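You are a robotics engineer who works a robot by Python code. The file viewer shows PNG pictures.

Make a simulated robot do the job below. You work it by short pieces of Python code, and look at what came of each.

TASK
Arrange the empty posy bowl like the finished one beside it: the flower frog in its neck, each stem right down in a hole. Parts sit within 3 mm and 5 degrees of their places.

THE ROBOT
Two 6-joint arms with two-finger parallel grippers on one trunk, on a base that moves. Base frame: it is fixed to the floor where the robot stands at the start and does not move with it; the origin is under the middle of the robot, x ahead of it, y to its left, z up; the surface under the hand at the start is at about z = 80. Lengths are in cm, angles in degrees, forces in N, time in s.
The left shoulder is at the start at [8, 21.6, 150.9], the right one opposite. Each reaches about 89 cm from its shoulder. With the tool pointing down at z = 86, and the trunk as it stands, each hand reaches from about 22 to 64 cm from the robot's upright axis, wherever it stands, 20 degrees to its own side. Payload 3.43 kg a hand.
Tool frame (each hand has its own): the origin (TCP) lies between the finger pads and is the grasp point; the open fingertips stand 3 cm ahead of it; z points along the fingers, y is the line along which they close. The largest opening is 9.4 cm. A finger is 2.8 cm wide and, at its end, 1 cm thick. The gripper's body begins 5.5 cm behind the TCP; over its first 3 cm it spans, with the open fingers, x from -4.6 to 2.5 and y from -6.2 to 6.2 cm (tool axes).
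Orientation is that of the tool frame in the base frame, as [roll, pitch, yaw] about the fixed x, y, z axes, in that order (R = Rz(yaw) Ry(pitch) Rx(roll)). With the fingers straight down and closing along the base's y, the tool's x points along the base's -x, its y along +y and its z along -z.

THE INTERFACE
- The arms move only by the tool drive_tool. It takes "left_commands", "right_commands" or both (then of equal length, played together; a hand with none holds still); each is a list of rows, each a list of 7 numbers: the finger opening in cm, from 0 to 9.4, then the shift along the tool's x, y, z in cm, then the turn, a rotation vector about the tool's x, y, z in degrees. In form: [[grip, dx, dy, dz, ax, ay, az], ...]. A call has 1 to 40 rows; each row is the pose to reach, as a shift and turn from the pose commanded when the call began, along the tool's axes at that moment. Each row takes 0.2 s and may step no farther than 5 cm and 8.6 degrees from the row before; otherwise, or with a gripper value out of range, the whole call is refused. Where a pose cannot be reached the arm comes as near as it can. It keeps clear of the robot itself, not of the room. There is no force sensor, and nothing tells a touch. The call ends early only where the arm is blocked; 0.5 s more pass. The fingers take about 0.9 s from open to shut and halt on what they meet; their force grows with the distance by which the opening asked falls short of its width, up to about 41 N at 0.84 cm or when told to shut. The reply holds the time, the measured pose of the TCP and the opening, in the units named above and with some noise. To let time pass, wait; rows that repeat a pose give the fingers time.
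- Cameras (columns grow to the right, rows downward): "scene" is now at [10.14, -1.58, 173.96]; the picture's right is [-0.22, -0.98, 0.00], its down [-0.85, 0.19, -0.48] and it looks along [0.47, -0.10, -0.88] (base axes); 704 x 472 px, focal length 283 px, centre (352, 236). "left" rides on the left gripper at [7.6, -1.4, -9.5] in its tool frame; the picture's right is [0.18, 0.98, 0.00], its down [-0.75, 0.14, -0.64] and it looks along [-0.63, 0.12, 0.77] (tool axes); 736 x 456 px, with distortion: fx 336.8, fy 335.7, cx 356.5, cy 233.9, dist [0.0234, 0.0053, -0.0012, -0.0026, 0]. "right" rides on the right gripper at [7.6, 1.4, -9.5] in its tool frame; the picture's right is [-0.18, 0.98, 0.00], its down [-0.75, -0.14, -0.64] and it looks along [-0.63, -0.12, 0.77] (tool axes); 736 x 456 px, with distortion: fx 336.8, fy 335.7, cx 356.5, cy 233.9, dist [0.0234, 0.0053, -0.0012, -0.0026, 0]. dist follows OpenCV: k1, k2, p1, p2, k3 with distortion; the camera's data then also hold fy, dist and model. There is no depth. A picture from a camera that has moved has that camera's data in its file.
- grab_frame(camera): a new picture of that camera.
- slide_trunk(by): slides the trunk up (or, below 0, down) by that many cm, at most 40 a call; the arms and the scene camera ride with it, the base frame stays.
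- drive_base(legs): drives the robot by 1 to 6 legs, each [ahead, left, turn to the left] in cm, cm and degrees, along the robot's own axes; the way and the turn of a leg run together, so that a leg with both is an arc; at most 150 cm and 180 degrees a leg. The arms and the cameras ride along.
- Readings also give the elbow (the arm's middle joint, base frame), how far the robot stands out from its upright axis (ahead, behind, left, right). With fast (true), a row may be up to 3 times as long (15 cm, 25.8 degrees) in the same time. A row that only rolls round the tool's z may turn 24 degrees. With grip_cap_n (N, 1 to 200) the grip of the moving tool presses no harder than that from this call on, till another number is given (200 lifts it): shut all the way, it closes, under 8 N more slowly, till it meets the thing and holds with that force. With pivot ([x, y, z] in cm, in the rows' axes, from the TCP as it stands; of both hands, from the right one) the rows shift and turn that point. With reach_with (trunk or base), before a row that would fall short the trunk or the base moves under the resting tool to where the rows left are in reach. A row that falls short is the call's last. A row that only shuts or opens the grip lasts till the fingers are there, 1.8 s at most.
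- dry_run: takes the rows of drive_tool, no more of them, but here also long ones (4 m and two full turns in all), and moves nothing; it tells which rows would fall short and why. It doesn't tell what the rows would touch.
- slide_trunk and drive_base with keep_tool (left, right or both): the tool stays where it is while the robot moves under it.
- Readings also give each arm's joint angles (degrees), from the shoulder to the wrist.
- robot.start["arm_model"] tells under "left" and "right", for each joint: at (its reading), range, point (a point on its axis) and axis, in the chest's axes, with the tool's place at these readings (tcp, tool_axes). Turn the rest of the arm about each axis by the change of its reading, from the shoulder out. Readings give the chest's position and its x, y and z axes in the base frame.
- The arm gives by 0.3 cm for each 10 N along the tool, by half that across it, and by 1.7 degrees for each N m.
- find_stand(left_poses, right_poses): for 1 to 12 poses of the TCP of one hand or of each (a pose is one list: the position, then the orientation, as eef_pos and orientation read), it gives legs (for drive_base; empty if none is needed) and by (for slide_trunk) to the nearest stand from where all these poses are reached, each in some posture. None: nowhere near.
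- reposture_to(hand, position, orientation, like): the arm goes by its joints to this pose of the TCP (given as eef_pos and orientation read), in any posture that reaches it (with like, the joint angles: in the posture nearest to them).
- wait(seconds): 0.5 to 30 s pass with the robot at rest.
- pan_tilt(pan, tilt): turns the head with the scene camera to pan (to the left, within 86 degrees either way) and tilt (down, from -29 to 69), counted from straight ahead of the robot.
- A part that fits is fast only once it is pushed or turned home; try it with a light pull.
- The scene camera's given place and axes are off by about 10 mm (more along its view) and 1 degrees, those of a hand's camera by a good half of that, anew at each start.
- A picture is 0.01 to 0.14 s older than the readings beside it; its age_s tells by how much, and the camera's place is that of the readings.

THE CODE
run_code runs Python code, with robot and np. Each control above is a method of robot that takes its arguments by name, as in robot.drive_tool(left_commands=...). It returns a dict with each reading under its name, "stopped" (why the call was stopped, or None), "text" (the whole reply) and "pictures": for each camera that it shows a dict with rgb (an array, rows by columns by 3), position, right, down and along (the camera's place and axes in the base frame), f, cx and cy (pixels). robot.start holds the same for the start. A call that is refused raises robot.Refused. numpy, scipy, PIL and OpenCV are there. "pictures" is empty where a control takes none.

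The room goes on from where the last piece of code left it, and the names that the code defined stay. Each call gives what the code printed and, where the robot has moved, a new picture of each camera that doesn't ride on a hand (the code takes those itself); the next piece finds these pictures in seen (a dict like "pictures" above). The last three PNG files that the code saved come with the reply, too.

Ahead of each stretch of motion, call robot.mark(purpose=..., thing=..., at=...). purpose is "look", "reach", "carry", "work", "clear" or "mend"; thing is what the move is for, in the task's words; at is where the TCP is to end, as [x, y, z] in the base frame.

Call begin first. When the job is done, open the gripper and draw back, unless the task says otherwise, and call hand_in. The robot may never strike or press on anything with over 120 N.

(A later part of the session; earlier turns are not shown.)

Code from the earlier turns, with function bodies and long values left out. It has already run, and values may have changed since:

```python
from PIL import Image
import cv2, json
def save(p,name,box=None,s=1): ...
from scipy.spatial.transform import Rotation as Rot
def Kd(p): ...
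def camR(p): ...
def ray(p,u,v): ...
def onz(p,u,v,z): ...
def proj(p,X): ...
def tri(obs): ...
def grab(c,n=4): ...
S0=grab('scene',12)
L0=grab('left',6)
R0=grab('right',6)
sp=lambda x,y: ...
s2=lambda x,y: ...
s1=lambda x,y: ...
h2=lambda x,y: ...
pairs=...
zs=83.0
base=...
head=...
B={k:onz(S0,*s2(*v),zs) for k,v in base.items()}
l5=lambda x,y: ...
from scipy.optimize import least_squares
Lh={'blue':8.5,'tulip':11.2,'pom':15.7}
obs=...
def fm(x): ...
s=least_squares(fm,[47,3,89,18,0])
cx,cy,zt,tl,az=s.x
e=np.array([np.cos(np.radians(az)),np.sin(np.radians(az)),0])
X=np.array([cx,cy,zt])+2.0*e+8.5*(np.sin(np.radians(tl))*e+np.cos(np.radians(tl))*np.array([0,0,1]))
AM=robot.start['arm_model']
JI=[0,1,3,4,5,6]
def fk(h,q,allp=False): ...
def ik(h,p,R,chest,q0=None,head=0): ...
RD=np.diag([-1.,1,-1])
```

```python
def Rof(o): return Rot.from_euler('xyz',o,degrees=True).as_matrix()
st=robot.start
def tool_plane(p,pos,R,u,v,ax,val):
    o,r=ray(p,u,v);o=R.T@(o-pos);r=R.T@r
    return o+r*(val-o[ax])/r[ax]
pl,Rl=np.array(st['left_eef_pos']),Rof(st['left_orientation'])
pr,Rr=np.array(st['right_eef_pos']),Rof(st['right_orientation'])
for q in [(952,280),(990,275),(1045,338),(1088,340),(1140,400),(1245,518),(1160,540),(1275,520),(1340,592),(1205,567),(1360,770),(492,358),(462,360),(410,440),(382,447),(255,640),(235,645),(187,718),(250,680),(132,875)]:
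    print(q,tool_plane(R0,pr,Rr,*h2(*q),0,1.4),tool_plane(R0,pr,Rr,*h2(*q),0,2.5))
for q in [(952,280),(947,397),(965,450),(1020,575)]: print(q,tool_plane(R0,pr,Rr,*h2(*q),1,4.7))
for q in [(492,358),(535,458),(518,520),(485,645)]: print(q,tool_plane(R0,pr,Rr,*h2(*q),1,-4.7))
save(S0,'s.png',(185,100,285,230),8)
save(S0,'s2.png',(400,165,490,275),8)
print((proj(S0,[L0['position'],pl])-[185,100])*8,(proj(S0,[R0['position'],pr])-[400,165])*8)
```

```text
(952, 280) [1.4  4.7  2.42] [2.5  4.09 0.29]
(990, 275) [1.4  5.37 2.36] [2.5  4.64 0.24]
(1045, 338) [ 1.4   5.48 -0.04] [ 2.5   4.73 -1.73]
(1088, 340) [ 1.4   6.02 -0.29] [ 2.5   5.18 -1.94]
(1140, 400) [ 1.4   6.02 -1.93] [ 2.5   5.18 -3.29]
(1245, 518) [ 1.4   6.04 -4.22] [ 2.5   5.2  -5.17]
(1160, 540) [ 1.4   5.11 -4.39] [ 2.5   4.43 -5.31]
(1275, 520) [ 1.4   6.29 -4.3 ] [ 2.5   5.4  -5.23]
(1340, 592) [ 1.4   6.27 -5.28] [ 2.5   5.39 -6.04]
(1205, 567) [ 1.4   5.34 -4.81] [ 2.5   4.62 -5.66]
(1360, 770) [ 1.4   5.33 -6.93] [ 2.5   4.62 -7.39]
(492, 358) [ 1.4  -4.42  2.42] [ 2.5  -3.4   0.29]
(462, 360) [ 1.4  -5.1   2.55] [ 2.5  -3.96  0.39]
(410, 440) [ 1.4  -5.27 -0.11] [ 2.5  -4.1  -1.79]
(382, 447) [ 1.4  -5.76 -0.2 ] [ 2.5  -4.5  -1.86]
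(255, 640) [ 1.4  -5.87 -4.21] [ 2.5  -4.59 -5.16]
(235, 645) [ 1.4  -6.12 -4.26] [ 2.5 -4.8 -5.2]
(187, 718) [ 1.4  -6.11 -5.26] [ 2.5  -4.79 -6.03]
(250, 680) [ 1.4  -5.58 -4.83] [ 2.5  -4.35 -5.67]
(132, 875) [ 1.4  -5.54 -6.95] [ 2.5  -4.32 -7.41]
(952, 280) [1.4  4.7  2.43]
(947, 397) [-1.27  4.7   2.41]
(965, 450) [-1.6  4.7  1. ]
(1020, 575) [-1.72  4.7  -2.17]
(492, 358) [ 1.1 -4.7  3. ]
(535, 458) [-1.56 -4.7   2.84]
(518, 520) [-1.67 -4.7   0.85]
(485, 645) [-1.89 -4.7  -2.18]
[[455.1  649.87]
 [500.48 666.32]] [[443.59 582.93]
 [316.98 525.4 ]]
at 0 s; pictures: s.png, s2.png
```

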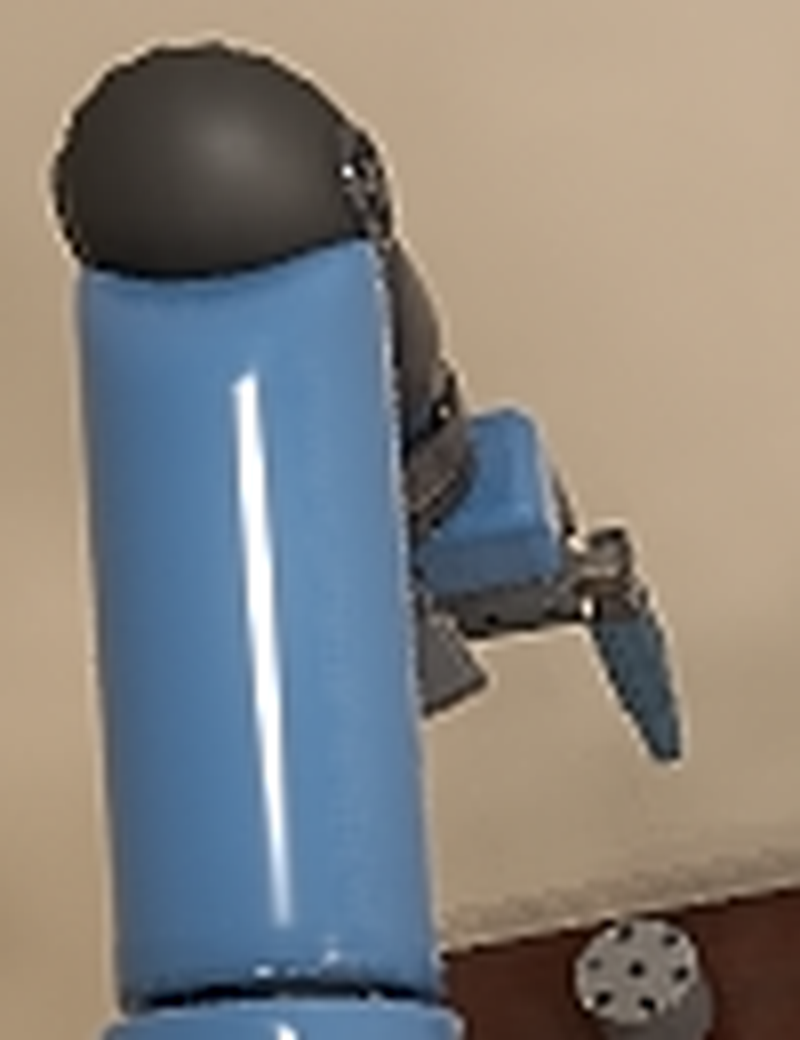

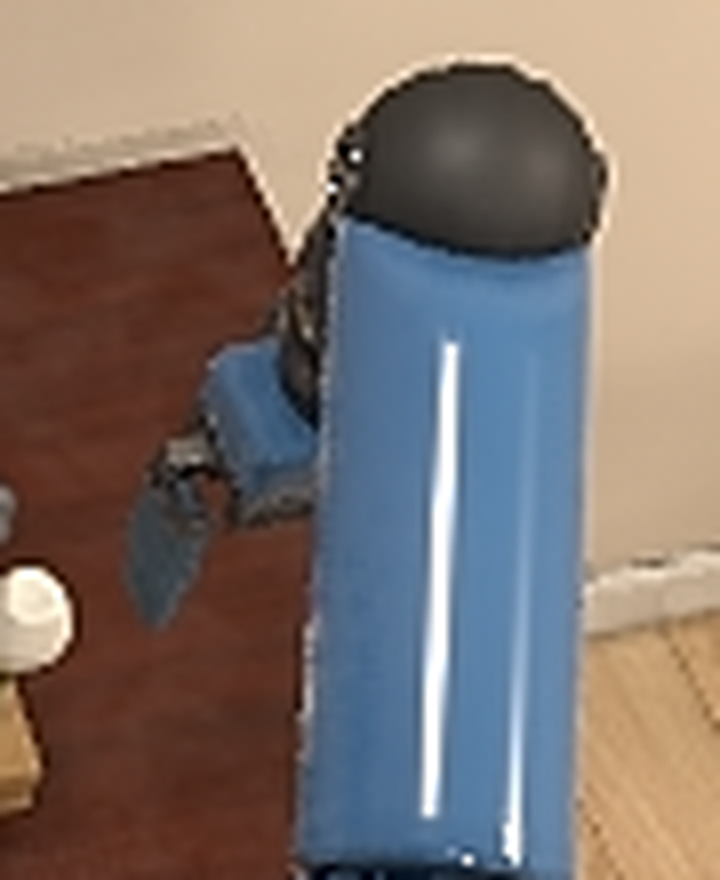

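```python
import itertools
def Rz(a): return Rot.from_euler('z',a,degrees=True).as_matrix()
def Ry(a): return Rot.from_euler('y',a,degrees=True).as_matrix()
def Rx(a): return Rot.from_euler('x',a,degrees=True).as_matrix()
def G(psi,beta,gam=0): return Rz(psi)@Rx(gam)@Ry(-beta)@RD   # beta>0: fingers point ahead, camera low
def lean(az,t): return Rz(az)@Ry(t)@Rz(-az)
def armchk(p,R,sh):
    W=p-20.5*R[...,:,2]; d=W-sh; r=np.hypot(d[...,0],d[...,1]); D=np.hypot(r,d[...,2])
    c=np.clip((31.97**2+D**2-36.42**2)/(2*31.97*D),-1,1)
    el=np.arctan2(d[...,2],r)+np.arccos(c)+np.radians(6.64)
    f=np.stack([np.cos(el)*d[...,0]/r,np.cos(el)*d[...,1]/r,np.sin(el)],-1)
    return D,np.degrees(np.arccos((f*R[...,:,2]).sum(-1)))
def boxes(w):
    b=[]
    for s in (1,-1):
        b+=[([0,s*(w/2+.5),1.5],[1.5,.5,1.5]),([0,s*(w/2+.75),-2.75],[1.8,.75,2.75])]
    b+=[([-1.05,0,-7],[3.55,max(5.2,w/2+1.5),1.5]),([-.5,0,-11],[4.1,5.2,2.5]),([0,0,-19],[4.2,4.2,6]),([5.5,0,-12.5],[2.5,2,1.2])]
    return np.array([x[0] for x in b]),np.array([x[1] for x in b])
def gdist(p,R,C,w,h='right'):
    # p (n,3) R (n,3,3) C (m,3) -> (n,m) distance of points to the gripper
    q=np.einsum('nji,nmj->nmi',R,C[None]-p[:,None]); bc,bh=boxes(w)
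    e=np.abs(q[:,:,None]-bc)-bh
    d=(np.linalg.norm(np.maximum(e,0),axis=-1)+np.minimum(e.max(-1),0)).min(-1)
    sg=1 if h=='right' else -1
    cam=np.array([7.6,1.4*sg,-9.5])-1.3*np.array([-.63,-.12*sg,.77])
    return np.minimum(d,np.linalg.norm(q-cam,axis=-1)-2.8)
def xmax(p,R):
    pts=np.array([[x,y,z] for x in(-4.6,2.5) for y in(-5.2,5.2) for z in(-5.5,-13)]+[[10,1.4,-10]])
    a=(p[:,None]+np.einsum('nij,mj->nmi',R,pts))[...,0].max(1)
    return np.maximum(a,(p-20.5*R[:,:,2])[:,0]+5)
kind={'FL':'blue','FM':'pom','FR':'tulip','ML':'tulip','MM':'tulip','MR':'blue','BL':'blue','BM':'tulip','BR':'tulip'}
SB={a+b:np.array([x,y,83.]) for a,x in zip('FMB',[47.9,54.5,61.1]) for b,y in zip('LMR',[-12.9,-19.6,-26.3])}
rad={'blue':2.1,'tulip':2.2,'pom':3.2}; Lc={'blue':8.5,'tulip':11.4,'pom':15.7}; Lg={'blue':8.5,'tulip':10.7,'pom':15.7}
holes={'c':(0,0,'pom'),'far':(5,20,'blue'),'farL':(65,20,'tulip'),'nearL':(125,20,'blue'),'near':(185,20,'tulip'),'nearR':(245,20,'blue'),'farR':(305,20,'tulip')}
def holepose(c,k):
    az,t,_=holes[k]; return np.array(c)+(2.0 if t else 0)*Rz(az)[:,0],lean(az,t)
cE=[70.2,.4,91.6];cF=[47.5,2.2,91.8]
def heads(c): return np.array([holepose(c,k)[0]+holepose(c,k)[1][:,2]*Lc[holes[k][2]] for k in holes])
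HE,HF=heads(cE),heads(cF); rH=np.array([rad[holes[k][2]] for k in holes]); hk=list(holes)
sk=list(SB); HS=np.array([SB[k]+[0,0,Lc[kind[k]]] for k in sk]); rS=np.array([rad[kind[k]] for k in sk])
def search(shoulder,gams=(0,),verbose=True):
    psis=np.arange(-90,106,15); bg=[(b,g) for b in (0,5,10,15,20) for g in gams]
    PK={};PL={}
    for b,g in bg:
        Rg=np.array([G(ps,b,g) for ps in psis])
        for k in ['FL','FM','FR','ML','MR','BL','BM']:
            kd=kind[k]
            if kd!='blue' and g: continue
            w=2*rad[kd]+1.0
            p=SB[k]+[0,0,Lg[kd]]-1.5*Rg[:,:,2]
            ds=np.min([gdist(p+[0,0,u],Rg,HS,w)-rS for u in (0,2,4)],0); ds[:,sk.index(k)]=9
            de=np.min([gdist(p+[0,0,u],Rg,HE,w)-rH for u in (0,3,6,9)],0)
            df=np.min([gdist(p+[0,0,u],Rg,HF,w)-rH for u in (0,3,6,9)],0).min(1)
            ok=np.ones(len(psis),bool)
            for u in (0,6,10):
                D,wp=armchk(p+[0,0,u],Rg,shoulder); ok&=(D<66.5)&(wp<113)
            PK[k,b,g]=(ds,de,np.where(ok,df,-9))
        for k in hk:
            kd=holes[k][2]
            if kd!='blue' and g: continue
            w=2*rad[kd]+.8
            o,Rh=holepose(cE,k); R=Rh@Rg; p=o+Rh[:,2]*Lg[kd]-1.5*R[:,:,2]
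            de=np.min([gdist(p+u*Rh[:,2],R,HE,w)-rH for u in (0,2,4)],0); de[:,hk.index(k)]=9
            df=np.min([gdist(p+u*Rh[:,2],R,HF,w)-rH for u in (0,2,4)],0).min(1)
            df=np.minimum(df,83-xmax(p+5*Rh[:,2],R))
            ok=np.ones(len(psis),bool)
            for u in (0,5):
                D,wp=armchk(p+u*Rh[:,2],R,shoulder); ok&=(D<66.5)&(wp<113)
            PL[k,b,g]=(de,np.where(ok,df,-9))
    from functools import lru_cache
    def step(s,h,rem,placed):
        best=(-99,)
        mi=[i for i,k in enumerate(sk) if k in rem or k in('MM','BR')]; pi=[i for i,k in enumerate(hk) if k in placed]
        for b,g in bg:
            if (s,b,g) not in PK: continue
            if kind[s]=='pom' and b>15: continue
            ds,de,df=PK[s,b,g]; c1=np.minimum(ds[:,mi].min(1),df)
            de2,c2=PL[h,b,g]
            if pi: c1=np.minimum(c1,de[:,pi].min(1)); c2=np.minimum(c2,de2[:,pi].min(1))
            sc=np.minimum(np.minimum(c1[:,None],c2[None]),1.8)-.002*np.abs(psis[:,None]-psis[None])-.001*np.abs(psis[:,None]-10)-.01*abs(g)
            i,j=np.unravel_index(sc.argmax(),sc.shape)
            if sc[i,j]>best[0]: best=(sc[i,j],s,h,b,g,psis[i],psis[j],round(c1[i],1),round(c2[j],1))
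        return best
    @lru_cache(None)
    def rec(rem,placed):
        if not rem: return (0,[])
        best=(1e9,[])
        for s in rem:
            for h in hk:
                if h in placed or holes[h][2]!=kind[s]: continue
                t=step(s,h,rem,placed); c=np.exp(-2*t[0])
                if c>best[0]: continue
                r=rec(rem-{s},placed|{h})
                if c+r[0]<best[0]: best=(c+r[0],[t]+r[1])
        return best
    r=rec(frozenset(['FL','FM','FR','ML','MR','BL','BM']),frozenset())
    print(shoulder,round(r[0],2))
    if verbose:
        for t in r[1]: print('  ',[x if isinstance(x,str) else round(float(x),1) for x in t])
    return r
import time;t0=time.time()
for sh in ([23,-26.6,150.85],[20,-26.6,150.85],[23,-26.6,145]): search(np.array(sh)); print(time.time()-t0)
search(np.array([23,-26.6,150.85]),(-15,0,15));
```

```text
[ 23.   -26.6  150.85] 2.57
   [0.6, 'BM', 'near', 5.0, 0.0, 45.0, 45.0, 0.7, 3.1]
   [1.2, 'BL', 'far', 20.0, 0.0, 0.0, 0.0, 1.2, 1.2]
   [0.2, 'FR', 'farL', 20.0, 0.0, 75.0, 75.0, 0.8, 0.3]
   [0.7, 'MR', 'nearL', 10.0, 0.0, 45.0, 45.0, 0.9, 0.8]
   [1.8, 'FM', 'c', 15.0, 0.0, 15.0, 15.0, 3.7, 2.2]
   [1.0, 'FL', 'nearR', 20.0, 0.0, 30.0, 105.0, 1.6, 1.2]
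   [-0.1, 'ML', 'farR', 20.0, 0.0, 60.0, 60.0, 1.2, -0.0]
1.9823853969573975
[ 20.   -26.6  150.85] 66319863.76
   [0.6, 'BM', 'near', 5.0, 0.0, 45.0, 45.0, 0.7, 3.1]
   [0.7, 'MR', 'nearL', 0.0, 0.0, 45.0, 45.0, 0.7, 1.6]
   [1.4, 'FR', 'farL', 20.0, 0.0, 75.0, 30.0, 1.8, 1.5]
   [1.7, 'BL', 'nearR', 0.0, 0.0, -15.0, -45.0, 2.1, 2.1]
   [1.8, 'FM', 'c', 15.0, 0.0, 15.0, 15.0, 3.7, 2.2]
   [0.6, 'ML', 'farR', 10.0, 0.0, 60.0, -30.0, 0.8, 0.9]
   [-9.0, 'FL', 'far', 0.0, 0.0, 15.0, 15.0, -9.0, -9.0]
3.2445778846740723
[ 23.  -26.6 145. ] 66319865.49
   [0.3, 'MR', 'far', 20.0, 0.0, 30.0, 0.0, 0.4, 1.2]
   [0.3, 'BM', 'farL', 20.0, 0.0, -30.0, -15.0, 0.4, 0.7]
   [1.8, 'BL', 'nearL', 10.0, 0.0, 0.0, 0.0, 2.4, 1.9]
   [-9.0, 'FM', 'c', 0.0, 0.0, 15.0, 15.0, -9.0, -9.0]
   [0.6, 'FR', 'near', 15.0, 0.0, 15.0, 45.0, 4.2, 0.7]
   [1.0, 'FL', 'nearR', 20.0, 0.0, 30.0, 105.0, 1.6, 1.2]
   [-0.1, 'ML', 'farR', 20.0, 0.0, 60.0, 60.0, 1.2, -0.0]
4.569666385650635
[ 23.   -26.6  150.85] 1.79
   [0.5, 'MR', 'far', 20.0, 15.0, 15.0, 0.0, 0.7, 1.3]
   [1.5, 'FR', 'farR', 20.0, 0.0, 75.0, 60.0, 1.8, 1.6]
   [0.2, 'BM', 'farL', 20.0, 0.0, 90.0, 75.0, 0.3, 0.3]
   [1.8, 'BL', 'nearL', 0.0, 0.0, 15.0, 15.0, 2.5, 2.1]
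   [1.8, 'FM', 'c', 15.0, 0.0, 0.0, 0.0, 3.7, 1.8]
   [0.7, 'ML', 'near', 10.0, 0.0, 60.0, 45.0, 0.8, 0.8]
   [0.5, 'FL', 'nearR', 0.0, 15.0, -30.0, -30.0, 3.5, 0.7]
at 0 s; pictures: none, as the robot has not moved
```

```python
for sh in ([26,-26.6,150.85],[29,-26.6,150.85],[26,-22,150.85],[23,-20,150.85],[20,-15,150.85],[26,-32,150.85],[29,-22,150.85]): search(np.array(sh))
```

```text
[ 26.   -26.6  150.85] 2.18
   [0.6, 'BM', 'near', 5.0, 0.0, 45.0, 45.0, 0.7, 3.1]
   [1.2, 'BL', 'far', 20.0, 0.0, 0.0, 0.0, 1.2, 1.2]
   [0.7, 'FR', 'farL', 20.0, 0.0, 75.0, 90.0, 0.8, 1.1]
   [0.7, 'MR', 'nearL', 10.0, 0.0, 45.0, 45.0, 0.9, 0.8]
   [1.8, 'FM', 'c', 15.0, 0.0, 15.0, 15.0, 3.7, 2.2]
   [1.0, 'FL', 'nearR', 20.0, 0.0, 30.0, 105.0, 1.6, 1.2]
   [-0.1, 'ML', 'farR', 20.0, 0.0, 60.0, 60.0, 1.2, -0.0]
[ 29.   -26.6  150.85] 2.1
   [0.6, 'BM', 'near', 5.0, 0.0, 45.0, 45.0, 0.7, 3.1]
   [0.7, 'MR', 'nearL', 0.0, 0.0, 45.0, 45.0, 0.7, 1.6]
   [1.2, 'BL', 'far', 20.0, 0.0, 0.0, 0.0, 1.2, 1.2]
   [1.0, 'FR', 'farL', 20.0, 0.0, 75.0, -30.0, 1.8, 1.2]
   [1.8, 'FM', 'c', 15.0, 0.0, 15.0, 15.0, 3.7, 2.2]
   [1.0, 'FL', 'nearR', 20.0, 0.0, 30.0, 105.0, 1.6, 1.2]
   [-0.1, 'ML', 'farR', 20.0, 0.0, 60.0, 60.0, 1.2, -0.0]
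[ 26.   -22.   150.85] 2.36
   [0.5, 'BM', 'near', 10.0, 0.0, 45.0, 45.0, 0.5, 2.4]
   [1.2, 'BL', 'far', 20.0, 0.0, 0.0, 0.0, 1.2, 1.2]
   [0.6, 'FR', 'farL', 20.0, 0.0, 60.0, 90.0, 0.7, 1.1]
   [0.7, 'MR', 'nearL', 10.0, 0.0, 45.0, 45.0, 0.9, 0.8]
   [1.8, 'FM', 'c', 15.0, 0.0, 15.0, 15.0, 3.7, 2.2]
   [1.0, 'FL', 'nearR', 20.0, 0.0, 30.0, 105.0, 1.6, 1.2]
   [-0.1, 'ML', 'farR', 20.0, 0.0, 60.0, 60.0, 1.2, -0.0]
[ 23.   -20.   150.85] 2.26
   [0.6, 'BM', 'near', 5.0, 0.0, 45.0, 45.0, 0.7, 3.1]
   [1.2, 'BL', 'far', 20.0, 0.0, 0.0, 0.0, 1.2, 1.2]
   [0.6, 'FR', 'farL', 20.0, 0.0, 60.0, 90.0, 0.7, 1.1]
   [0.7, 'MR', 'nearL', 10.0, 0.0, 45.0, 45.0, 0.9, 0.8]
   [1.8, 'FM', 'c', 15.0, 0.0, 15.0, 15.0, 3.7, 2.2]
   [1.0, 'FL', 'nearR', 20.0, 0.0, 30.0, 105.0, 1.6, 1.2]
   [-0.1, 'ML', 'farR', 20.0, 0.0, 60.0, 60.0, 1.2, -0.0]
[ 20.   -15.   150.85] 2.47
   [0.6, 'BM', 'near', 5.0, 0.0, 45.0, 45.0, 0.7, 3.1]
   [0.7, 'MR', 'nearL', 0.0, 0.0, 45.0, 45.0, 0.7, 1.6]
   [1.2, 'BL', 'far', 20.0, 0.0, 0.0, 0.0, 1.2, 1.2]
   [0.4, 'ML', 'farL', 10.0, 0.0, -30.0, -15.0, 0.5, 0.6]
   [1.5, 'FM', 'c', 15.0, 0.0, -30.0, -15.0, 1.5, 1.6]
   [1.1, 'FL', 'nearR', 20.0, 0.0, 75.0, 105.0, 1.9, 1.2]
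   [-0.1, 'FR', 'farR', 20.0, 0.0, 45.0, 60.0, 5.7, -0.0]
[ 26.   -32.   150.85] 2.57
   [0.6, 'BM', 'near', 5.0, 0.0, 45.0, 45.0, 0.7, 3.1]
   [1.2, 'BL', 'far', 20.0, 0.0, 0.0, 0.0, 1.2, 1.2]
   [0.2, 'FR', 'farL', 20.0, 0.0, 75.0, 75.0, 0.8, 0.3]
   [0.7, 'MR', 'nearL', 10.0, 0.0, 45.0, 45.0, 0.9, 0.8]
   [1.8, 'FM', 'c', 15.0, 0.0, 15.0, 15.0, 3.7, 2.2]
   [1.0, 'FL', 'nearR', 20.0, 0.0, 30.0, 105.0, 1.6, 1.2]
   [-0.1, 'ML', 'farR', 20.0, 0.0, 60.0, 60.0, 1.2, -0.0]
[ 29.   -22.   150.85] 2.22
   [0.5, 'BM', 'near', 10.0, 0.0, 45.0, 45.0, 0.5, 2.4]
   [1.2, 'BL', 'far', 20.0, 0.0, 0.0, 0.0, 1.2, 1.2]
   [0.7, 'MR', 'nearL', 0.0, 0.0, 45.0, 45.0, 0.7, 1.6]
   [0.9, 'FR', 'farL', 15.0, 0.0, 60.0, -30.0, 1.1, 1.1]
   [1.8, 'FM', 'c', 15.0, 0.0, 15.0, 15.0, 3.7, 2.2]
   [1.0, 'FL', 'nearR', 20.0, 0.0, 30.0, 105.0, 1.6, 1.2]
   [-0.1, 'ML', 'farR', 20.0, 0.0, 60.0, 60.0, 1.2, -0.0]
at 0 s; pictures: none, as the robot has not moved
```

```python
from functools import lru_cache
camT=dict(position=np.array([7.6,1.4,-9.5]),right=[-.18,.98,0],down=[-.75,-.14,-.64],along=[-.63,-.12,.77],f=336.8,fy=335.7,cx=356.5,cy=233.9,dist=R0['dist'])
def tipvis(kd,b,g,off):
    R=G(0,b,g); tip=np.array([0,0,off])+R.T@np.array([0,0,-(Lg[kd]+2.5)])
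    return proj(camT,tip)[0]
def search2(shoulder,betas=(0,5,10,15,20,25,30),gams=(-30,-20,-10,0,10,20,30),off=1.8,vispen=.5,cap=1.6,tg=(0,)):
    psis=np.arange(-90,111,10); bg=[(b,g) for b in betas for g in gams]
    PK={};PL={}
    for b,g in bg:
        Rg=np.array([G(ps,b,g) for ps in psis])
        for k in ['FL','FM','FR','ML','MR','BL','BM']:
            kd=kind[k]
            if kd!='blue' and g not in tg: continue
            w=2*rad[kd]+1.0
            p=SB[k]+[0,0,Lg[kd]]-off*Rg[:,:,2]
            ds=np.min([gdist(p+[0,0,u],Rg,HS,w)-rS for u in (0,2,4)],0); ds[:,sk.index(k)]=9
            de=np.min([gdist(p+[0,0,u],Rg,HE,w)-rH for u in (0,3,6,9)],0)
            df=np.min([gdist(p+[0,0,u],Rg,HF,w)-rH for u in (0,3,6,9)],0).min(1)
            ok=np.ones(len(psis),bool)
            for u in (0,5,8):
                D,wp=armchk(p+[0,0,u],Rg,shoulder); ok&=(D<67)&(wp<113)
            PK[k,b,g]=(ds,de,np.where(ok,df,-9))
        for k in hk:
            kd=holes[k][2]
            if kd!='blue' and g not in tg: continue
            w=2*rad[kd]+.8
            o,Rh=holepose(cE,k); R=Rh@Rg; p=o+Rh[:,2]*Lg[kd]-off*R[:,:,2]
            de=np.min([gdist(p+u*Rh[:,2],R,HE,w)-rH for u in (0,2,4)],0); de[:,hk.index(k)]=9
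            df=np.min([gdist(p+u*Rh[:,2],R,HF,w)-rH for u in (0,2,4)],0).min(1)
            df=np.minimum(df,83-xmax(p+5*Rh[:,2],R))
            ok=np.ones(len(psis),bool)
            for u in (0,5):
                D,wp=armchk(p+u*Rh[:,2],R,shoulder); ok&=(D<67)&(wp<113)
            PL[k,b,g]=(de,np.where(ok,df,-9))
    vis={(kd,b,g):tipvis(kd,b,g,off)[1] for kd in rad for b,g in bg}
    pen=.002*np.abs(psis[:,None]-psis[None])+.001*np.abs(psis[:,None]-10)
    def step(s,h,rem,placed):
        best=(-99,)
        mi=[i for i,k in enumerate(sk) if k in rem or k in('MM','BR')]; pi=[i for i,k in enumerate(hk) if k in placed]
        for b,g in bg:
            if (s,b,g) not in PK: continue
            ds,de,df=PK[s,b,g]; c1=np.minimum(ds[:,mi].min(1),df)
            de2,c2=PL[h,b,g]
            if pi: c1=np.minimum(c1,de[:,pi].min(1)); c2=np.minimum(c2,de2[:,pi].min(1))
            v=vis[kind[s],b,g]
            sc=np.minimum(np.minimum(c1[:,None],c2[None]),cap)-pen-.008*abs(g)-(vispen if v<20 else 0)
            i,j=np.unravel_index(sc.argmax(),sc.shape)
            if sc[i,j]>best[0]: best=(sc[i,j],s,h,b,g,psis[i],psis[j],round(c1[i],1),round(c2[j],1),v)
        return best
    @lru_cache(None)
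    def rec(rem,placed):
        if not rem: return (0,[])
        best=(1e9,[])
        for s in rem:
            for h in hk:
                if h in placed or holes[h][2]!=kind[s]: continue
                t=step(s,h,rem,placed); c=np.exp(-2*t[0])
                if c>best[0]: continue
                r=rec(rem-{s},placed|{h})
                if c+r[0]<best[0]: best=(c+r[0],[t]+r[1])
        return best
    r=rec(frozenset(['FL','FM','FR','ML','MR','BL','BM']),frozenset())
    print(shoulder,round(r[0],2))
    for t in r[1]: print('  ',[x if isinstance(x,str) else round(float(x),1) for x in t])
    return r
for sh in ([23,-26.6,150.85],[26,-26.6,150.85]):
    search2(np.array(sh)); search2(np.array(sh),tg=(-10,0,10))
search2(np.array([26,-26.6,150.85]),betas=(0,10,20,30,40,50),gams=(0,),vispen=0);
```

```text
[ 23.   -26.6  150.85] 1.01
   [0.7, 'MR', 'nearR', 5.0, 10.0, 40.0, 40.0, 0.8, 9.4, 97.7]
   [0.9, 'ML', 'near', 5.0, 0.0, 90.0, 90.0, 1.0, 1.0, 77.8]
   [1.6, 'BL', 'nearL', 0.0, 0.0, 60.0, 60.0, 1.8, 2.3, 105.9]
   [1.4, 'FR', 'farL', 15.0, 0.0, 70.0, 20.0, 1.7, 1.9, 41.3]
   [0.9, 'FL', 'far', 0.0, -30.0, 80.0, 100.0, 1.2, 1.4, 97.5]
   [0.6, 'BM', 'farR', 10.0, 0.0, -40.0, 30.0, 0.8, 1.1, 59.9]
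   [1.6, 'FM', 'c', 10.0, 0.0, 10.0, 10.0, 4.2, 2.0, 30.7]
[ 23.   -26.6  150.85] 0.89
   [0.6, 'MR', 'far', 20.0, 20.0, 0.0, 0.0, 0.8, 1.2, 63.5]
   [1.4, 'FR', 'farL', 15.0, -10.0, 100.0, 100.0, 2.1, 1.7, 35.1]
   [0.9, 'ML', 'farR', 0.0, -10.0, 90.0, 90.0, 1.1, 1.6, 89.5]
   [1.5, 'BL', 'nearL', 0.0, 0.0, 60.0, 20.0, 1.8, 1.8, 105.9]
   [1.2, 'FL', 'nearR', 30.0, 30.0, -50.0, 10.0, 1.6, 2.0, 51.4]
   [0.8, 'BM', 'near', 0.0, -10.0, 40.0, 80.0, 1.0, 1.0, 89.5]
   [1.6, 'FM', 'c', 10.0, 0.0, 10.0, 10.0, 4.2, 2.0, 30.7]
[ 26.   -26.6  150.85] 1.03
   [0.7, 'MR', 'nearR', 5.0, 10.0, 40.0, 40.0, 0.8, 9.4, 97.7]
   [0.9, 'ML', 'near', 5.0, 0.0, 90.0, 90.0, 1.0, 1.0, 77.8]
   [1.3, 'FL', 'far', 30.0, 30.0, -50.0, -60.0, 1.6, 2.1, 51.4]
   [1.1, 'FR', 'farR', 20.0, 0.0, 70.0, 40.0, 1.6, 1.2, 21.6]
   [1.6, 'BL', 'nearL', 0.0, 0.0, 60.0, 60.0, 1.8, 2.3, 105.9]
   [0.6, 'BM', 'farL', 15.0, 0.0, -40.0, -20.0, 0.7, 1.1, 41.3]
   [1.1, 'FM', 'c', 15.0, 0.0, 10.0, 10.0, 4.2, 2.1, 6.2]
[ 26.   -26.6  150.85] 0.89
   [0.9, 'ML', 'near', 0.0, -10.0, 90.0, 90.0, 1.1, 3.5, 89.5]
   [1.3, 'FL', 'far', 30.0, 30.0, -50.0, -60.0, 1.6, 2.1, 51.4]
   [0.8, 'BM', 'farL', 0.0, -10.0, 40.0, 90.0, 1.0, 1.2, 89.5]
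   [0.7, 'MR', 'nearL', 5.0, 10.0, 40.0, 40.0, 0.8, 1.0, 97.7]
   [1.5, 'BL', 'nearR', 0.0, 0.0, -50.0, -50.0, 1.8, 2.3, 105.9]
   [1.1, 'FR', 'farR', 20.0, 0.0, 70.0, 40.0, 1.6, 1.2, 21.6]
   [1.5, 'FM', 'c', 5.0, 10.0, -10.0, -10.0, 4.6, 1.9, 62.6]
[ 26.   -26.6  150.85] 1.14
   [0.8, 'BM', 'near', 10.0, 0.0, -40.0, -40.0, 0.8, 2.4, 59.9]
   [1.5, 'BL', 'nearR', 0.0, 0.0, -20.0, -40.0, 1.7, 1.8, 105.9]
   [0.6, 'FL', 'far', 50.0, 0.0, -30.0, -30.0, 0.6, 2.1, -72.2]
   [1.0, 'FR', 'farL', 40.0, 0.0, 70.0, 90.0, 1.1, 1.3, -71.1]
   [0.8, 'MR', 'nearL', 10.0, 0.0, 40.0, 40.0, 0.8, 0.9, 75.6]
   [0.9, 'ML', 'farR', 10.0, 0.0, 80.0, 30.0, 1.2, 1.1, 59.9]
   [1.6, 'FM', 'c', 20.0, 0.0, 10.0, 10.0, 4.3, 2.2, -20.3]
at 0 s; pictures: none, as the robot has not moved
```

```python
from scipy.spatial.transform import Slerp, RotationSpline
from scipy.interpolate import PchipInterpolator, CubicSpline
def state():
    r=robot.grab_frame(camera='scene'); return r
LAST={'r':robot.start}
def pose(h,n=3):
    rs=[robot.grab_frame(camera='scene') for i in range(n)]
    if h+'_eef_pos' not in rs[0]: rs=[LAST['r']]
    p=np.mean([r[h+'_eef_pos'] for r in rs],0); R=Rot.from_euler('xyz',[r[h+'_orientation'] for r in rs],degrees=True).mean().as_matrix()
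    return p,R,np.mean([r[h+'_opening'] for r in rs])
def dense(wps,n=400,blend=2.0):
    # wps: list of (p,R,grip); straight legs with rounded corners
    P=np.array([w[0] for w in wps],float); Rs=Rot.from_matrix([w[1] for w in wps]); g=np.array([w[2] for w in wps],float)
    L=np.maximum(np.maximum(np.linalg.norm(np.diff(P,axis=0),axis=1),np.degrees((Rs[:-1].inv()*Rs[1:]).magnitude())*.5),1e-3)
    s=np.r_[0,np.cumsum(L)]; t=np.linspace(0,s[-1],n)
    X=np.c_[np.array([np.interp(t,s,P[:,i]) for i in range(3)]).T,Slerp(s,Rs)(t).as_quat(),np.interp(t,s,g)]
    for i in range(1,n):
        if X[i,3:7]@X[i-1,3:7]<0: X[i,3:7]*=-1
    if len(wps)>2 and blend>0:
        k=int(blend/(t[1]-t[0])); Y=X.copy()
        for i in range(n):
            m=min(k,i,n-1-i); Y[i]=X[i-m:i+m+1].mean(0)
        X=Y
    return t,X
def plan(wps,v=3.6,blend=2.0,nrows=None):
    t,X=dense(wps,blend=blend); S=t[-1]
    n=nrows or max(2,int(np.ceil(S/v))+2)
    ramp=min(2.0,n/2); tt=np.linspace(0,n,50*n+1); vel=np.clip(np.minimum(tt,n-tt)/ramp,0,1); ss=np.r_[0,np.cumsum((vel[1:]+vel[:-1])/2)]; ss*=S/ss[-1]
    si=ss[50::50]; Y=np.array([np.interp(si,t,X[:,i]) for i in range(8)]).T
    return [(y[:3],Rot.from_quat(y[3:7]).as_matrix(),y[7]) for y in Y]
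def rows(p0,R0_,path):
    return [[float(np.clip(g,0,9.4)),*map(float,R0_.T@(p-p0)),*map(float,Rot.from_matrix(R0_.T@R).as_rotvec(degrees=True))] for p,R,g in path]
GR={'left':9.4,'right':9.4}
def show(r):
    LAST['r']=r
    print('t',r['time'],'stopped',r['stopped'])
    for h in('left','right'): print(h,r[h+'_eef_pos'],r[h+'_orientation'],r[h+'_opening'],r[h+'_joint angles'])
def go(left=None,right=None,v=3.6,blend=2.0,dry=False,**kw):
    cm={};pl={};st0={}
    for h,w in(('left',left),('right',right)):
        if w:
            p,R,_=pose(h); st0[h]=(p,R); w=[(p,R,GR[h])]+list(w); pl[h]=w
    n=max(len(plan(w,v,blend)) for w in pl.values())
    for h,w in pl.items(): cm[h+'_commands']=rows(*st0[h],plan(w,v,blend,n))
    if dry: return robot.dry_run(**cm)['text']
    r=robot.drive_tool(**cm,**kw)
    for h,w in pl.items(): GR[h]=w[-1][2]
    show(r); return r
V=[]  # views
def view(c,n=4):
    p=grab(c,n)
    if c!='scene': p['tp'],p['tR'],p['open']=pose(c)
    p['cam']=c; V.append(p); return p
r=robot.grab_frame(camera='scene');print(r.keys())
L0['tp'],L0['tR'],_=pose('left');R0['tp'],R0['tR'],_=pose('right');L0['cam']='left';R0['cam']='right';S0['cam']='scene'
tgt=[(np.array([67,17.3,104.]),RD,8.4)]
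print(go(left=tgt,dry=True))
robot.mark(purpose='reach',thing='flower frog',at=[74,18.3,85])
r=go(left=tgt)
L1=view('left');save(L1,'l.png',None,2)
```

```text
dict_keys(['stopped', 'text', 'taken', 'pictures'])
every row is in reach
t 1.9 stopped None
left [66.91, 17.23, 104.08] [-179.9, -0.1, 180.0] 8.89 [-4.2, 42.3, 0.0, 50.8, 0.1, -93.2, 4.2]
right [46.12, -36.64, 99.87] [-180.0, -0.1, -180.0] 9.42 [21.6, 9.2, 0.0, 96.1, 0.0, -105.3, -21.6]
at 2 s; pictures: scene, l.png
```

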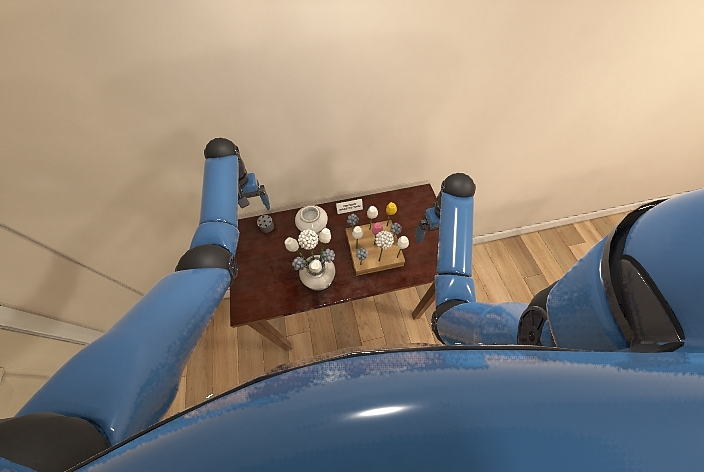

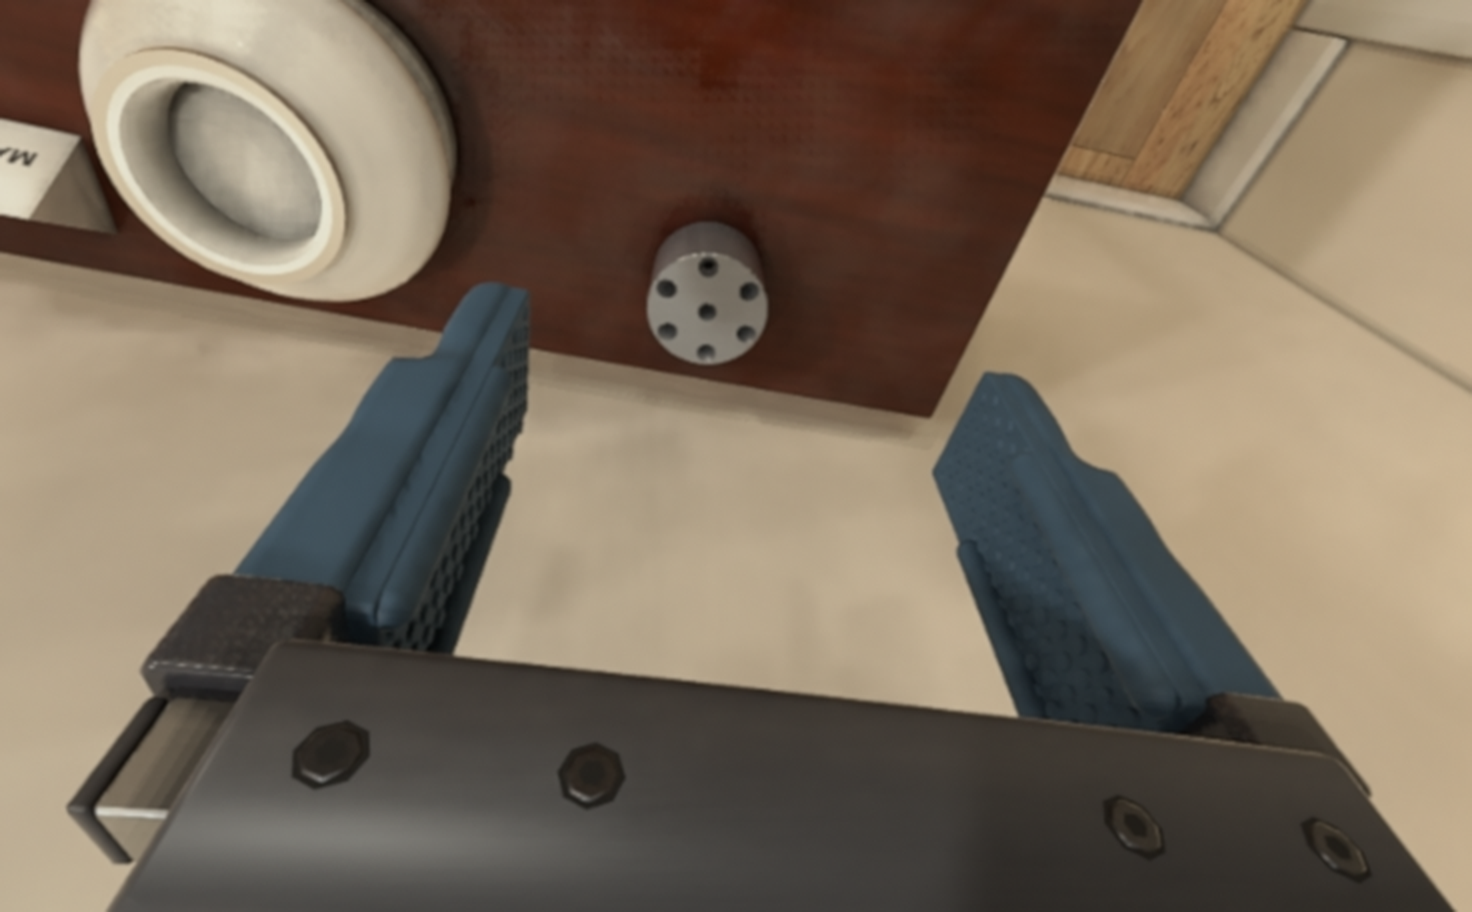

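```python
robot.mark(purpose='reach',thing='flower frog',at=[74,18.3,85])
r=robot.drive_base(legs=[[16,-5,0]],keep_tool='both');show(r);print(r['text'])
S1=view('scene',12);L2=view('left');R1=view('right')
print({k:v for k,v in S1.items() if k!='rgb'})
c=proj(S1,[55,-5,90])[0].astype(int);print(c)
save(S1,'s.png',(c[0]-110,c[1]-85,c[0]+110,c[1]+85),6)
```

```text
t 6.0 stopped None
left [66.87, 17.22, 104.09] [-179.9, -0.1, 180.0] 8.41 [1.0, 13.4, 0.0, 98.1, 0.1, -111.5, -0.9]
right [46.09, -36.76, 100.13] [-180.0, -0.1, -180.0] 9.42 [24.5, -17.2, 0.0, 123.5, 0.0, -106.3, -24.5]
time: 6.0
left_eef_pos: [66.87, 17.22, 104.09]
left_orientation: [-179.9, -0.1, 180.0]
left_opening: 8.41
left_joint angles: [1.0, 13.4, 0.0, 98.1, 0.1, -111.5, -0.9]
left_elbow: [35.92, 16.6, 116.35]
right_eef_pos: [46.09, -36.76, 100.13]
right_orientation: [-180.0, -0.1, -180.0]
right_opening: 9.42
right_joint angles: [24.5, -17.2, 0.0, 123.5, 0.0, -106.3, -24.5]
right_elbow: [17.52, -23.61, 115.07]
trunk travel left (down, up): [-84.0, 0.0]
robot x, y, heading: [15.71, -4.95, -0.0]
stands out: [55.5, 37.1, 35.6, 37.8]
chest position: [15.91, -5.01, 150.7]
chest axes: [[1.0, -0.0008, 0.0], [0.0008, 1.0, -0.0003], [0.0, 0.0003, 1.0]]
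head pan, tilt: [-12.5, 61.1]
{'position': array([ 26.06,  -6.57, 173.96]), 'right': array([-0.22, -0.98,  0.  ]), 'down': array([-0.85,  0.19, -0.48]), 'along': array([ 0.47, -0.11, -0.88]), 'f': 283.2, 'cx': 352.0, 'cy': 236.0, 'age_s': 0.04, 'cam': 'scene'}
[326 288]
at 6 s; pictures: scene, s.png
```

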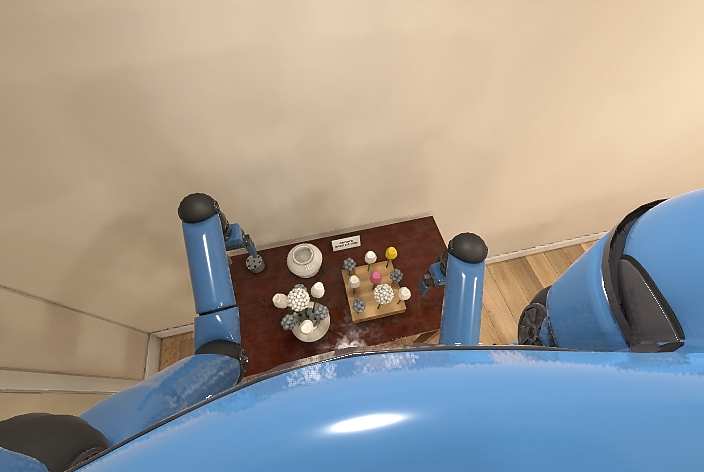

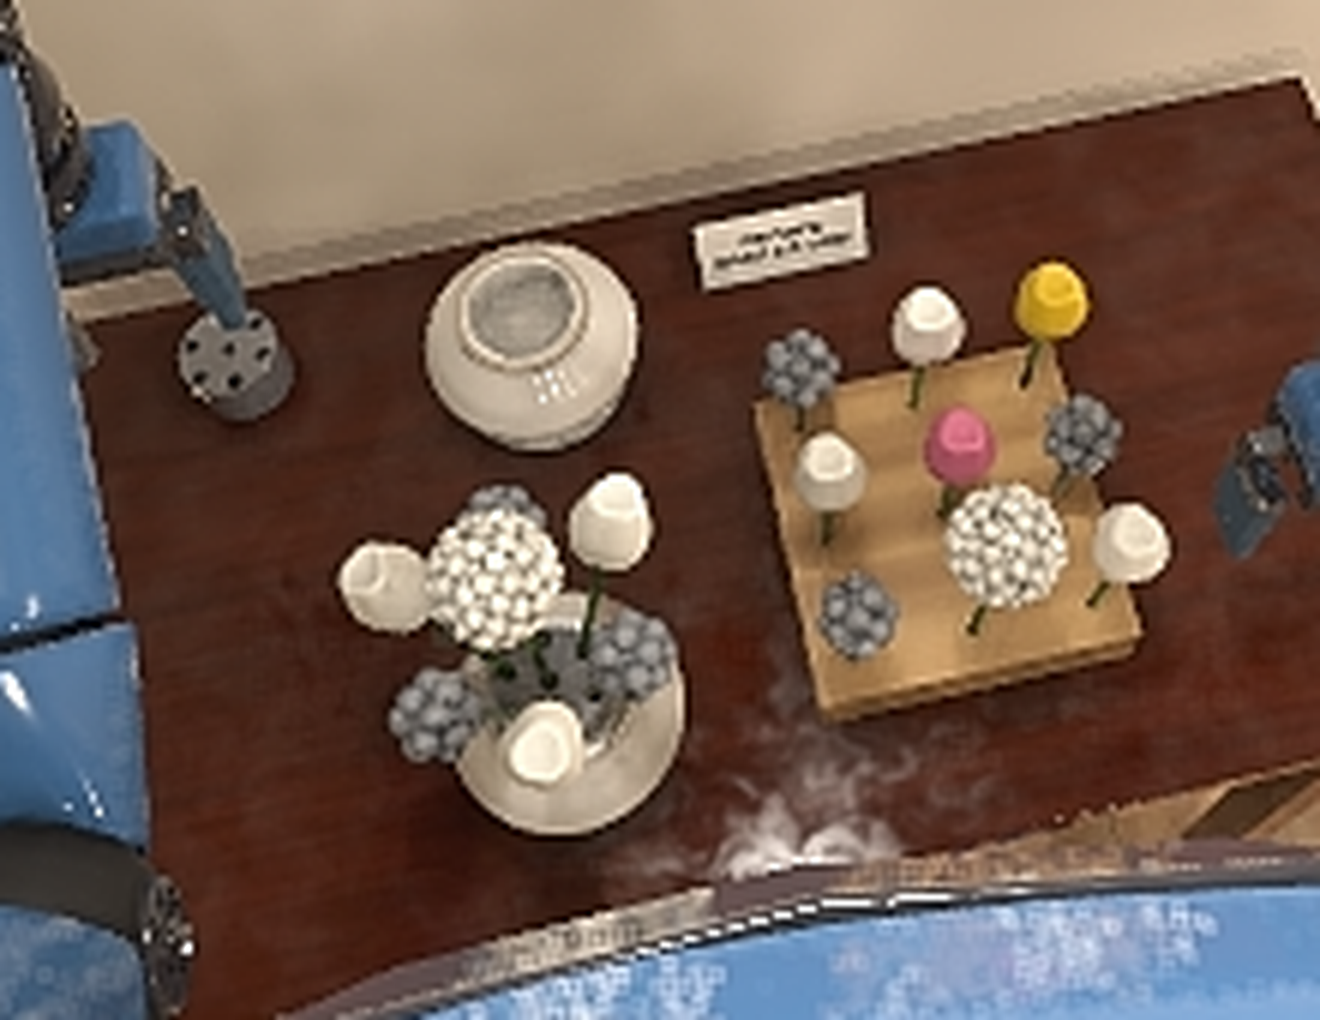

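```python
MT={}
for h,prs in (('left',[(L0,robot.start),(L2,r)]),('right',[(R0,robot.start),(R1,r)])):
    a=[];b=[]
    for p,rd in prs:
        Rt=Rof(rd[h+'_orientation']);a.append(Rt.T@(p['position']-np.array(rd[h+'_eef_pos'])));b.append(Rt.T@camR(p))
    print(h,a,b[0].T,b[1].T)
    MT[h]=(np.mean(a,0),Rot.from_matrix(b).mean().as_matrix())
def tool_of(p,h):
    R=camR(p)@MT[h][1].T; return p['position']-R@MT[h][0],R
gs=[robot.grab_frame(camera='left')['pictures']['left'] for i in range(6)]
for g in gs:
    p,R=tool_of(g,'left');print(p,Rot.from_matrix(R).as_euler('xyz',degrees=True))
def crop(p,name,c,w,h,s,marks=None,rot=False,gain=None):
    x0=int(round(c[0]-w/2));y0=int(round(c[1]-h/2))
    im=Image.fromarray(p['rgb']).crop((x0,y0,x0+w,y0+h)).resize((w*s,h*s),Image.BICUBIC)
    a=np.array(im)
    if gain: a=np.clip(255*(a/255.)**gain,0,255).astype(np.uint8)
    if marks is not None:
        for m in np.atleast_2d(marks):
            q=((m[0]-x0+.5)*s-.5,(m[1]-y0+.5)*s-.5)
            if abs(q[0])<1e4 and abs(q[1])<1e4: cv2.circle(a,(int(round(q[0])),int(round(q[1]))),2,(255,0,0),-1)
    if name: Image.fromarray(a).save(name)
    f=lambda x,y:(x0+(x+.5)/s-.5,y0+(y+.5)/s-.5)
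    return f if name else a
fS1=crop(S1,'s.png',proj(S1,[47.5,2.2,97])[0],72,72,14,gain=.8)
fL2=crop(L2,'l.png',(120,85),180,170,6)
fL2f=crop(L2,'l2.png',(354,147),90,90,10)
```

```text
left [array([ 7.73, -1.44, -9.52]), array([ 7.52, -1.52, -9.34])] [[ 0.18  0.98 -0.  ]
 [-0.75  0.14 -0.64]
 [-0.63  0.12  0.77]] [[ 0.18  0.98  0.  ]
 [-0.75  0.14 -0.64]
 [-0.63  0.12  0.77]]
right [array([ 7.58,  1.3 , -9.55]), array([ 7.6 ,  1.56, -9.4 ])] [[-0.18  0.98 -0.  ]
 [-0.75 -0.14 -0.64]
 [-0.63 -0.12  0.77]] [[-0.19  0.98 -0.  ]
 [-0.75 -0.14 -0.64]
 [-0.63 -0.12  0.77]]
[ 66.98  17.18 104.01] [-179.87   -0.06 -179.99]
[ 66.98  17.18 104.01] [-179.87   -0.06 -179.99]
[ 66.98  17.18 104.01] [-179.87   -0.06 -179.99]
[ 66.98  17.18 104.01] [-179.87   -0.06 -179.99]
[ 66.98  17.18 104.01] [-179.87   -0.06 -179.99]
[ 66.98  17.18 104.01] [-179.87   -0.06 -179.99]
at 6 s; pictures: s.png, l.png, l2.png
```

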